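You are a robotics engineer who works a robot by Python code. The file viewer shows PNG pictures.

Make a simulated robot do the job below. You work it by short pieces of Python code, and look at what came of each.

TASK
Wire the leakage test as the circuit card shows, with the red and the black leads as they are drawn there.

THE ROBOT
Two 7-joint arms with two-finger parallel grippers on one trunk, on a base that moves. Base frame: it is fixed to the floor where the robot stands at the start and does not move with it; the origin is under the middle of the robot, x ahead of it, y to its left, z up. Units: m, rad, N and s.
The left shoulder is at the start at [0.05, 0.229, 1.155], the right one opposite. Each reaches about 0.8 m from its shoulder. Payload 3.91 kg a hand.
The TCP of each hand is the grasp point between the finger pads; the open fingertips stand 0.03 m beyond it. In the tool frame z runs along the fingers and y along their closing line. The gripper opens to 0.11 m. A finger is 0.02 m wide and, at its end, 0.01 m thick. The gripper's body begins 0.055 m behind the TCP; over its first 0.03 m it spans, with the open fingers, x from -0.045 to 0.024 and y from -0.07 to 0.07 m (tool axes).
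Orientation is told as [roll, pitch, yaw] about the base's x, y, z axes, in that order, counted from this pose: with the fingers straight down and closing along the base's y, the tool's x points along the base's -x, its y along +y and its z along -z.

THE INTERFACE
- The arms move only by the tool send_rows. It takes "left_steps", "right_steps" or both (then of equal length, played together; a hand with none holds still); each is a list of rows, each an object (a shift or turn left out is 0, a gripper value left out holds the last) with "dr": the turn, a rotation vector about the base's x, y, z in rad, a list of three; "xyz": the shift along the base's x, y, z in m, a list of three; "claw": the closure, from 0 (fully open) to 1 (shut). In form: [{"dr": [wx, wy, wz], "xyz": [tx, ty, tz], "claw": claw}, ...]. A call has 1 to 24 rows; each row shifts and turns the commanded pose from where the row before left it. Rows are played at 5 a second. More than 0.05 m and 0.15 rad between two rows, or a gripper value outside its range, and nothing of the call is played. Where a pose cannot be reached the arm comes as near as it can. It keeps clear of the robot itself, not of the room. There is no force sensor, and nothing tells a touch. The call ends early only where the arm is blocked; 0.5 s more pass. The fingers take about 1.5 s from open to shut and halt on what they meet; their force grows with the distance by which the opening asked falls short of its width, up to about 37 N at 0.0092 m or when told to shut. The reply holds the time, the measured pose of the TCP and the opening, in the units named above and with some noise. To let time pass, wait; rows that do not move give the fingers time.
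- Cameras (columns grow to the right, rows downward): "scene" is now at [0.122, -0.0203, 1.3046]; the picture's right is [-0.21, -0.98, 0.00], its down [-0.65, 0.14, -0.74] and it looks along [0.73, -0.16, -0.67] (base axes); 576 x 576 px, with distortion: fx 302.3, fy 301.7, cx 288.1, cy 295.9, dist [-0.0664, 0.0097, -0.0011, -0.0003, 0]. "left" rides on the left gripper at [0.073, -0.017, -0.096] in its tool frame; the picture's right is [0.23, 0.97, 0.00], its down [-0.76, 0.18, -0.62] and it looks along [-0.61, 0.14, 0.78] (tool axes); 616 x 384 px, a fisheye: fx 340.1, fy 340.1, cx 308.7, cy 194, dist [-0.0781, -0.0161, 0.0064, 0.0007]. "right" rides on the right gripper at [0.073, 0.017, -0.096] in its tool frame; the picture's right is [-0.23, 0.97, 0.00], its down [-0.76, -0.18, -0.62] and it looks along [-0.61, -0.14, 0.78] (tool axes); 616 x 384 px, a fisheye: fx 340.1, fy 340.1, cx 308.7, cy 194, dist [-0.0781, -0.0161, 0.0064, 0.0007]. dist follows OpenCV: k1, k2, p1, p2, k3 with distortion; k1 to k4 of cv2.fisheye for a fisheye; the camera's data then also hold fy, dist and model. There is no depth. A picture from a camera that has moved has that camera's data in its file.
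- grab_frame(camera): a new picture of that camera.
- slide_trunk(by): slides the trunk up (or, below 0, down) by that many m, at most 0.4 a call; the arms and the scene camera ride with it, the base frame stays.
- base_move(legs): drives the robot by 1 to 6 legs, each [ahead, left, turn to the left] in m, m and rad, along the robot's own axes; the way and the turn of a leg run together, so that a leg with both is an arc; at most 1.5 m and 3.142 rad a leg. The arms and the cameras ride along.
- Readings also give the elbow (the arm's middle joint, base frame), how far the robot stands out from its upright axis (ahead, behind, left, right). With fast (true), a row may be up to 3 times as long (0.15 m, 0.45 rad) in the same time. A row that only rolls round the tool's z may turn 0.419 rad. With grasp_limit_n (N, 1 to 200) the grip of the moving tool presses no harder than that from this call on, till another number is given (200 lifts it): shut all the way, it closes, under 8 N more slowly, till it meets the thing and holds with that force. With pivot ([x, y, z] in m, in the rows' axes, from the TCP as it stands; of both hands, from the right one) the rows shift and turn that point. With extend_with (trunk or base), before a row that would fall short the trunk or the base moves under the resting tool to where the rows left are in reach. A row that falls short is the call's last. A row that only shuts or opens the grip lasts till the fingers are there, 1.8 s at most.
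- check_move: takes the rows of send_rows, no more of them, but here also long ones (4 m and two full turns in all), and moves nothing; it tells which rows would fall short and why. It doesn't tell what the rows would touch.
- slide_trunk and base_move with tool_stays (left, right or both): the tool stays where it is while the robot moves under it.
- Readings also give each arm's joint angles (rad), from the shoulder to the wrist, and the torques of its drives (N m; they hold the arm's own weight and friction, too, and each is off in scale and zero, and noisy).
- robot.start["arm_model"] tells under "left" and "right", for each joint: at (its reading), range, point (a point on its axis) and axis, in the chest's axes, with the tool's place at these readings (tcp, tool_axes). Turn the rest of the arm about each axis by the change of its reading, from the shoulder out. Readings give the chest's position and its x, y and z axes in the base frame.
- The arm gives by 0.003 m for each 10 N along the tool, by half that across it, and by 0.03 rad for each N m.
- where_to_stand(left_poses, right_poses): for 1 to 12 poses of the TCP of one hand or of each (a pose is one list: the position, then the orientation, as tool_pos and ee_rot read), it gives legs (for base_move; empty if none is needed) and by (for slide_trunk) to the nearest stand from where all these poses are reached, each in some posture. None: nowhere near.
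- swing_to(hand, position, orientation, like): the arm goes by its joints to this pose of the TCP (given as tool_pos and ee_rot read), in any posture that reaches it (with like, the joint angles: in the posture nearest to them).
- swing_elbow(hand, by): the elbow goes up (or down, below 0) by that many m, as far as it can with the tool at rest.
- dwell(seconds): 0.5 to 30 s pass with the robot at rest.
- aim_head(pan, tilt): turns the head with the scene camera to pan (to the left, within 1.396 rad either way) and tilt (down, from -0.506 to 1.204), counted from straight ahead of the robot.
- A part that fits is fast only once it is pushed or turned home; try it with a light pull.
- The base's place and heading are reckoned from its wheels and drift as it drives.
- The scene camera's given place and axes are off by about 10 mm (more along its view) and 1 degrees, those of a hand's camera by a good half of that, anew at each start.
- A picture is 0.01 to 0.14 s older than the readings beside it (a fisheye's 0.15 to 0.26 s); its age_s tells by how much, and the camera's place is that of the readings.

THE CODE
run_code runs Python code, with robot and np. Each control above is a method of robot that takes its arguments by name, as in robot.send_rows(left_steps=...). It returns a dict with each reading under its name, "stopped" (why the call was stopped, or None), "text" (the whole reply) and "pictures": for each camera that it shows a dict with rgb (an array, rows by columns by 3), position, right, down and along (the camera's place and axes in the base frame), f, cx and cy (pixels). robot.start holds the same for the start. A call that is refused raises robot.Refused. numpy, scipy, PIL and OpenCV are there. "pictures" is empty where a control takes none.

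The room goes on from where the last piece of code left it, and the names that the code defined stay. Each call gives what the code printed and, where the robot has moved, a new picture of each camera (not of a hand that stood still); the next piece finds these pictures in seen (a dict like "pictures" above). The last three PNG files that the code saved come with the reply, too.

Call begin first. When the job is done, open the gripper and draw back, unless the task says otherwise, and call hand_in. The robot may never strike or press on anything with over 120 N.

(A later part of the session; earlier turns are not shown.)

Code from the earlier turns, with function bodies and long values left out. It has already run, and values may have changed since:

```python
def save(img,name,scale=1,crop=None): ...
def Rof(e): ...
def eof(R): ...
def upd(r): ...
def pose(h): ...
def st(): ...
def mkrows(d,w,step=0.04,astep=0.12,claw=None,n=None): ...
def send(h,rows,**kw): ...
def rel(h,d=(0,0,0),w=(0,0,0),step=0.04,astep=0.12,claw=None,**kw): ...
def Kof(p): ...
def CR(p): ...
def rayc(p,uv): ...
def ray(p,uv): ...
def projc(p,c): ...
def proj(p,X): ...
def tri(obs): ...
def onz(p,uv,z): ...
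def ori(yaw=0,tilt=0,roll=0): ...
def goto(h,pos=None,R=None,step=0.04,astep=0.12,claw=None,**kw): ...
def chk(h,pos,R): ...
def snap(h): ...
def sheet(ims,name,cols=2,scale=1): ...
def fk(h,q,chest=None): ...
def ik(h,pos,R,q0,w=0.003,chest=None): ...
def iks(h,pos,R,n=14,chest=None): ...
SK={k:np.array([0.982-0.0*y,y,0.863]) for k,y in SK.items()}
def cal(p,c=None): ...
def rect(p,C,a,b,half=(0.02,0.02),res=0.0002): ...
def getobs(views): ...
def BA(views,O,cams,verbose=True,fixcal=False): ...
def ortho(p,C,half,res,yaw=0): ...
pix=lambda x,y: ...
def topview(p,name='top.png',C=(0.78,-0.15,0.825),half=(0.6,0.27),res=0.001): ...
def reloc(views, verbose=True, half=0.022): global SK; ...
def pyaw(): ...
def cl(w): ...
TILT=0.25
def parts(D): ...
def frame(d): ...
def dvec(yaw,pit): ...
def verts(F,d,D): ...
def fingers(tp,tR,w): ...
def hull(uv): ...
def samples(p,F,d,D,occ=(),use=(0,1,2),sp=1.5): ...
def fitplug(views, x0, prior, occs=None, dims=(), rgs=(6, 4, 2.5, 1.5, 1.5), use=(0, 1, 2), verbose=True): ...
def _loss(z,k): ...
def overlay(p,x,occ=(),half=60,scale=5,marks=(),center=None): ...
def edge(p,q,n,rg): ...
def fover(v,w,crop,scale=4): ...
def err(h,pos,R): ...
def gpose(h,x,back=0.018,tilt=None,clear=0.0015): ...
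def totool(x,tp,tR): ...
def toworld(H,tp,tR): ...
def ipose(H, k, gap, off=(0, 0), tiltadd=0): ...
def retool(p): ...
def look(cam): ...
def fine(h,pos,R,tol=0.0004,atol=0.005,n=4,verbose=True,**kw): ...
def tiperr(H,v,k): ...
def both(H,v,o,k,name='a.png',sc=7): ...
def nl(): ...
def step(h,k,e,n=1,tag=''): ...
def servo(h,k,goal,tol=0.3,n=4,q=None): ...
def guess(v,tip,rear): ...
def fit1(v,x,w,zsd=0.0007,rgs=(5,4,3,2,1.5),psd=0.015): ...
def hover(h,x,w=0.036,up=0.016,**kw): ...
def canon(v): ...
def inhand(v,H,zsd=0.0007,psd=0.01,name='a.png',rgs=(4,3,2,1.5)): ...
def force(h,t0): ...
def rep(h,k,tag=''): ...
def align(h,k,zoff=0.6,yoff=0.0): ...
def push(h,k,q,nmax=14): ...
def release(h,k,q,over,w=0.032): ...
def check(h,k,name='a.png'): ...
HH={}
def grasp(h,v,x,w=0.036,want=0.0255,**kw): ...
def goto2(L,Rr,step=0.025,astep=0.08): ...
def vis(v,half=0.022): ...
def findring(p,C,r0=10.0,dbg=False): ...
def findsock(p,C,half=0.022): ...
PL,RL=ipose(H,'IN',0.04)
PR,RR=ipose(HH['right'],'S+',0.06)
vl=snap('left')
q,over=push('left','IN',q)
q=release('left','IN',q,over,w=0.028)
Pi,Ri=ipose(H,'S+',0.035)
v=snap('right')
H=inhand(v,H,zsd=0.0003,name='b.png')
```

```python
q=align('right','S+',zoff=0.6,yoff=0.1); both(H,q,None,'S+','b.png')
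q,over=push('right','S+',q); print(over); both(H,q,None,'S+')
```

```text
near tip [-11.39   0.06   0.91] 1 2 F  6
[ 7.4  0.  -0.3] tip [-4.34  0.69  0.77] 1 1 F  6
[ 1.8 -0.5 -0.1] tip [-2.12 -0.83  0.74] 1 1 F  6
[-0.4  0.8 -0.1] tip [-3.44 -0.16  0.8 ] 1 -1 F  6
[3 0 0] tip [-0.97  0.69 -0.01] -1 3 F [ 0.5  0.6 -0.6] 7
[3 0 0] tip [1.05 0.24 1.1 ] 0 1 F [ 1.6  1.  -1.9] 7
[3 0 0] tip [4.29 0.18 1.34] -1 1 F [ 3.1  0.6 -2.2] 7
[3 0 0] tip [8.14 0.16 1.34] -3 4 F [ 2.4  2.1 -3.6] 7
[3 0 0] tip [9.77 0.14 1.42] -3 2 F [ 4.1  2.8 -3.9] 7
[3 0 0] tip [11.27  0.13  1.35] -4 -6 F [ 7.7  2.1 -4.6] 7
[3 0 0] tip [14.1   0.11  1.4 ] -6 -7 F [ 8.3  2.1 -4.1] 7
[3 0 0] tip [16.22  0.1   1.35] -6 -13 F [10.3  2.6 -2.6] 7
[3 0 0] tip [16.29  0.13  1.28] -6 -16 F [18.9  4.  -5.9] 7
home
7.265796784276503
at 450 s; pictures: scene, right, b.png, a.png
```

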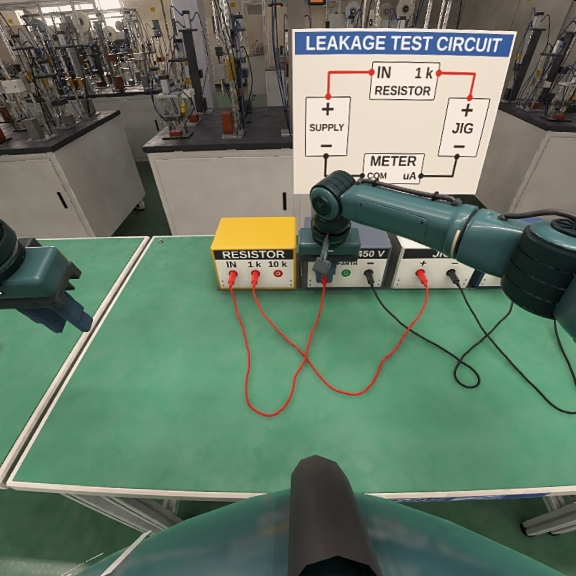

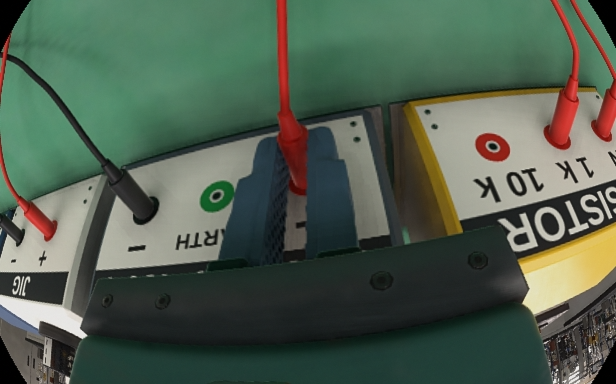

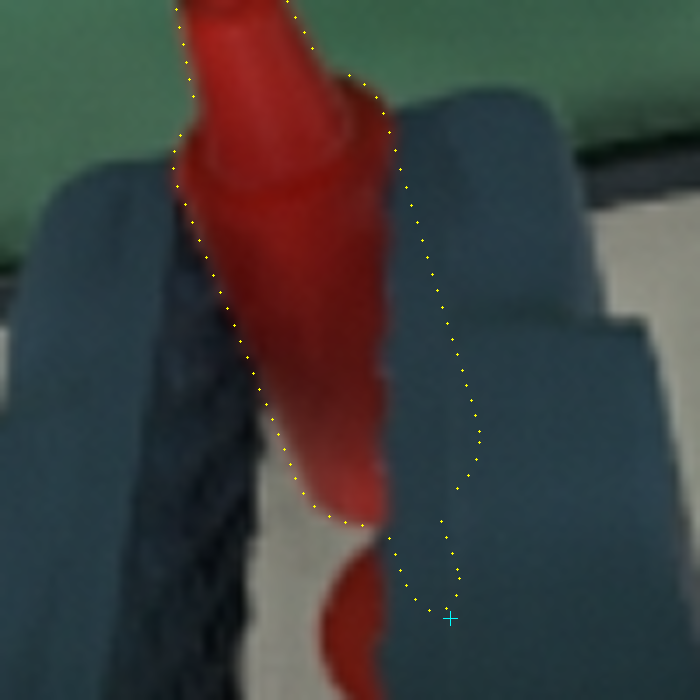

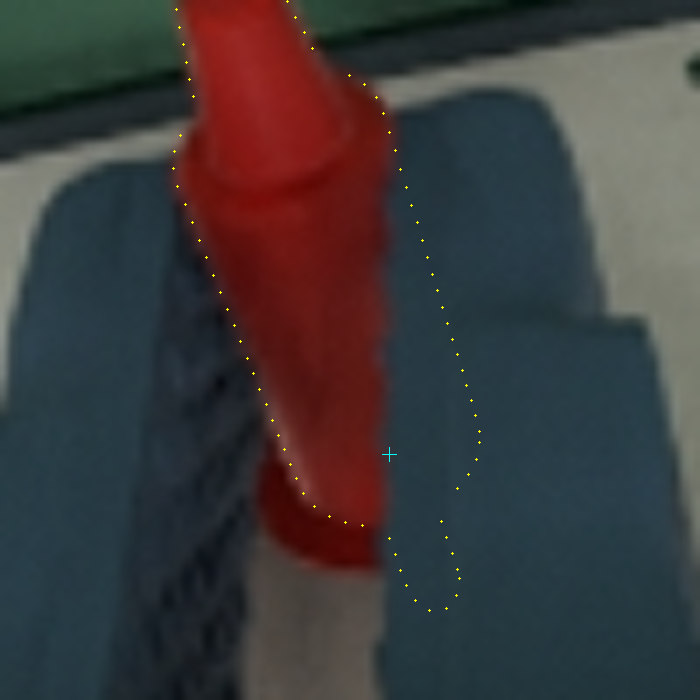

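```python
q=release('right','S+',q,over)
rel('right',(-0.08,0,0.04))
goto('right',(0.74,-0.10,1.02),ori(0,TILT))
rel('right',claw=0.0); rel('left',claw=0.0)
upd(robot.base_move(legs=[[0.0,-0.23,0]]))
ims=[]
for h,y,ks in (('right',-0.39,('uA','COM')),('right',-0.19,('J-','J+')),('left',0.01,('S-','S+')),('left',0.23,('1k','IN'))):
    if h=='left' and y<0.1: goto('right',(0.66,-0.48,1.05),ori(0,0.2))
    goto(h,(0.89,y,0.97),ori(-0.03,0.25)); v=snap(h); reloc([v],verbose=False); q=vis(v)
    for k in ks:
        xs=np.r_[SK[k],pyaw(),0]
        x=fitplug([cal(q)],xs,(xs,np.array([.005,.002,.0003,.1,.02])),occs=[fingers(q['tp'],q['tR'],0.11)],use=(0,2),rgs=(4,3,2,1.5),verbose=False); print(k,'seat mm',((x[:3]-SK[k])*1000).round(1))
    ims.append(v['rgb'][::-1,::-1])
sheet(ims,'b.png')
goto('left',(0.66,0.30,1.05),ori(0,0.2))
```

```text
[-5.8  0.   0. ] tip [16.27  0.11  1.36] -6 -7 F [ 7.4  2.2 -3.6] 7
[-1.5  0.   0. ] tip [16.21  0.14  1.42] -5 -1 F [ 3.   1.2 -3.1] 7
[-1.5  0.   0. ] tip [16.18  0.14  1.4 ] -5 2 F [-1.2  0.6 -3.2] 7
[-1.5  0.   0. ] tip [16.23  0.09  1.44] -4 6 F [-5.6 -0.4 -1.4] 7
moved under pull -0.059730711883982934
[4.5 0.  0. ] tip [16.22  0.09  1.36] -1 -2 F [ 1.6 -0.9 -2.4] 7
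[-1.5  0.   0. ] tip [16.19  0.07  1.37] -3 -1 F [-0.  -0.2 -2.2] 7
plug [ 0.9795  0.0527  0.8736 -0.0426  0.    ] n 97 med res px 0.20 sd [0.0009 0.0004 0.0003 0.0176 0.0198]
S+ seat mm [-0.7  0.   0. ]
uA seat mm [-0.4  0.   0. ]
COM seat mm [-0.4  0.3  0. ]
J- seat mm [-0.8  0.   0. ]
J+ seat mm [-0.7  0.2  0. ]
S- seat mm [-1.   0.1  0. ]
S+ seat mm [-0.8  0.4  0. ]
1k seat mm [-0.6  0.1  0. ]
IN seat mm [-0.6  0.4  0. ]
at 479 s; pictures: scene, right, left, a.png, b.png
```

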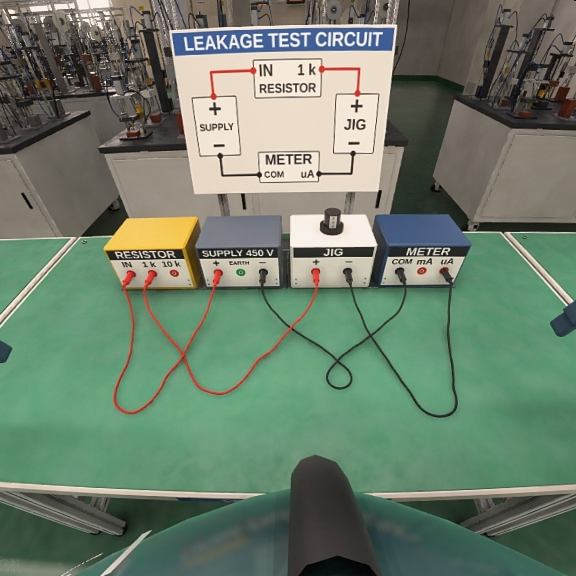

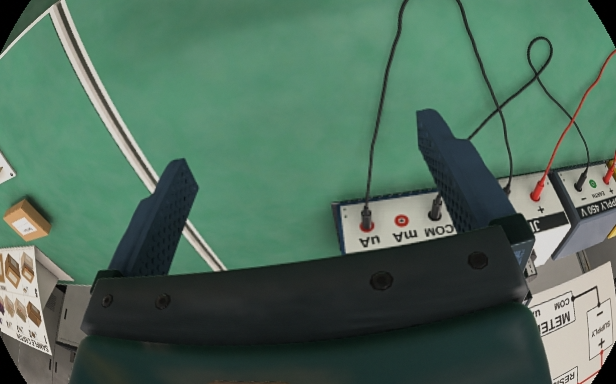

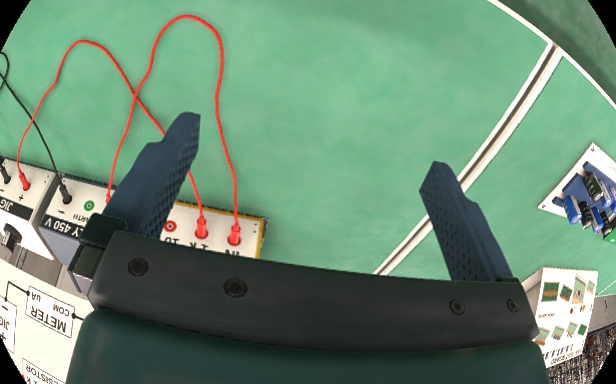

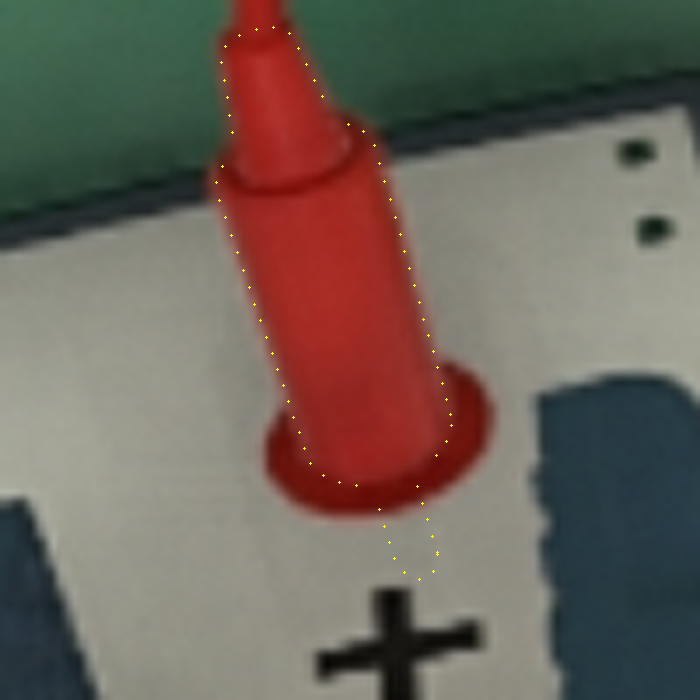

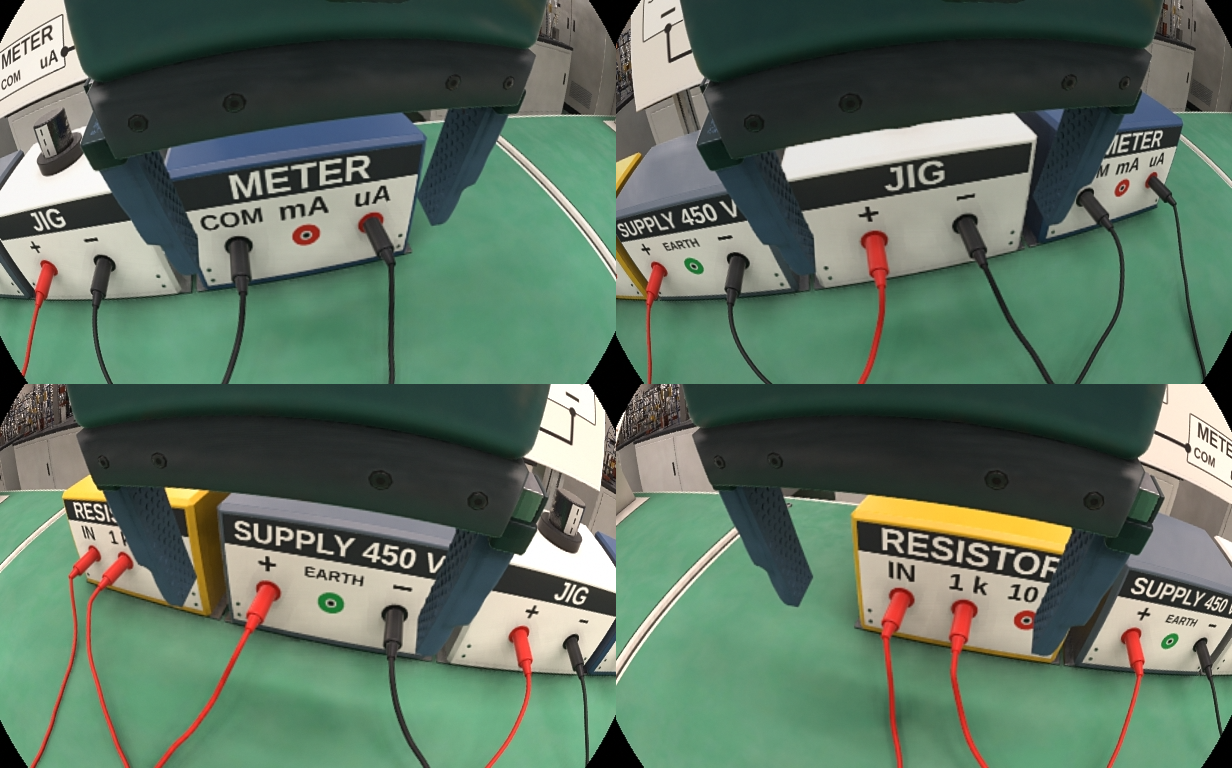

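Request:
hand_in()

```text
Handed in.
```

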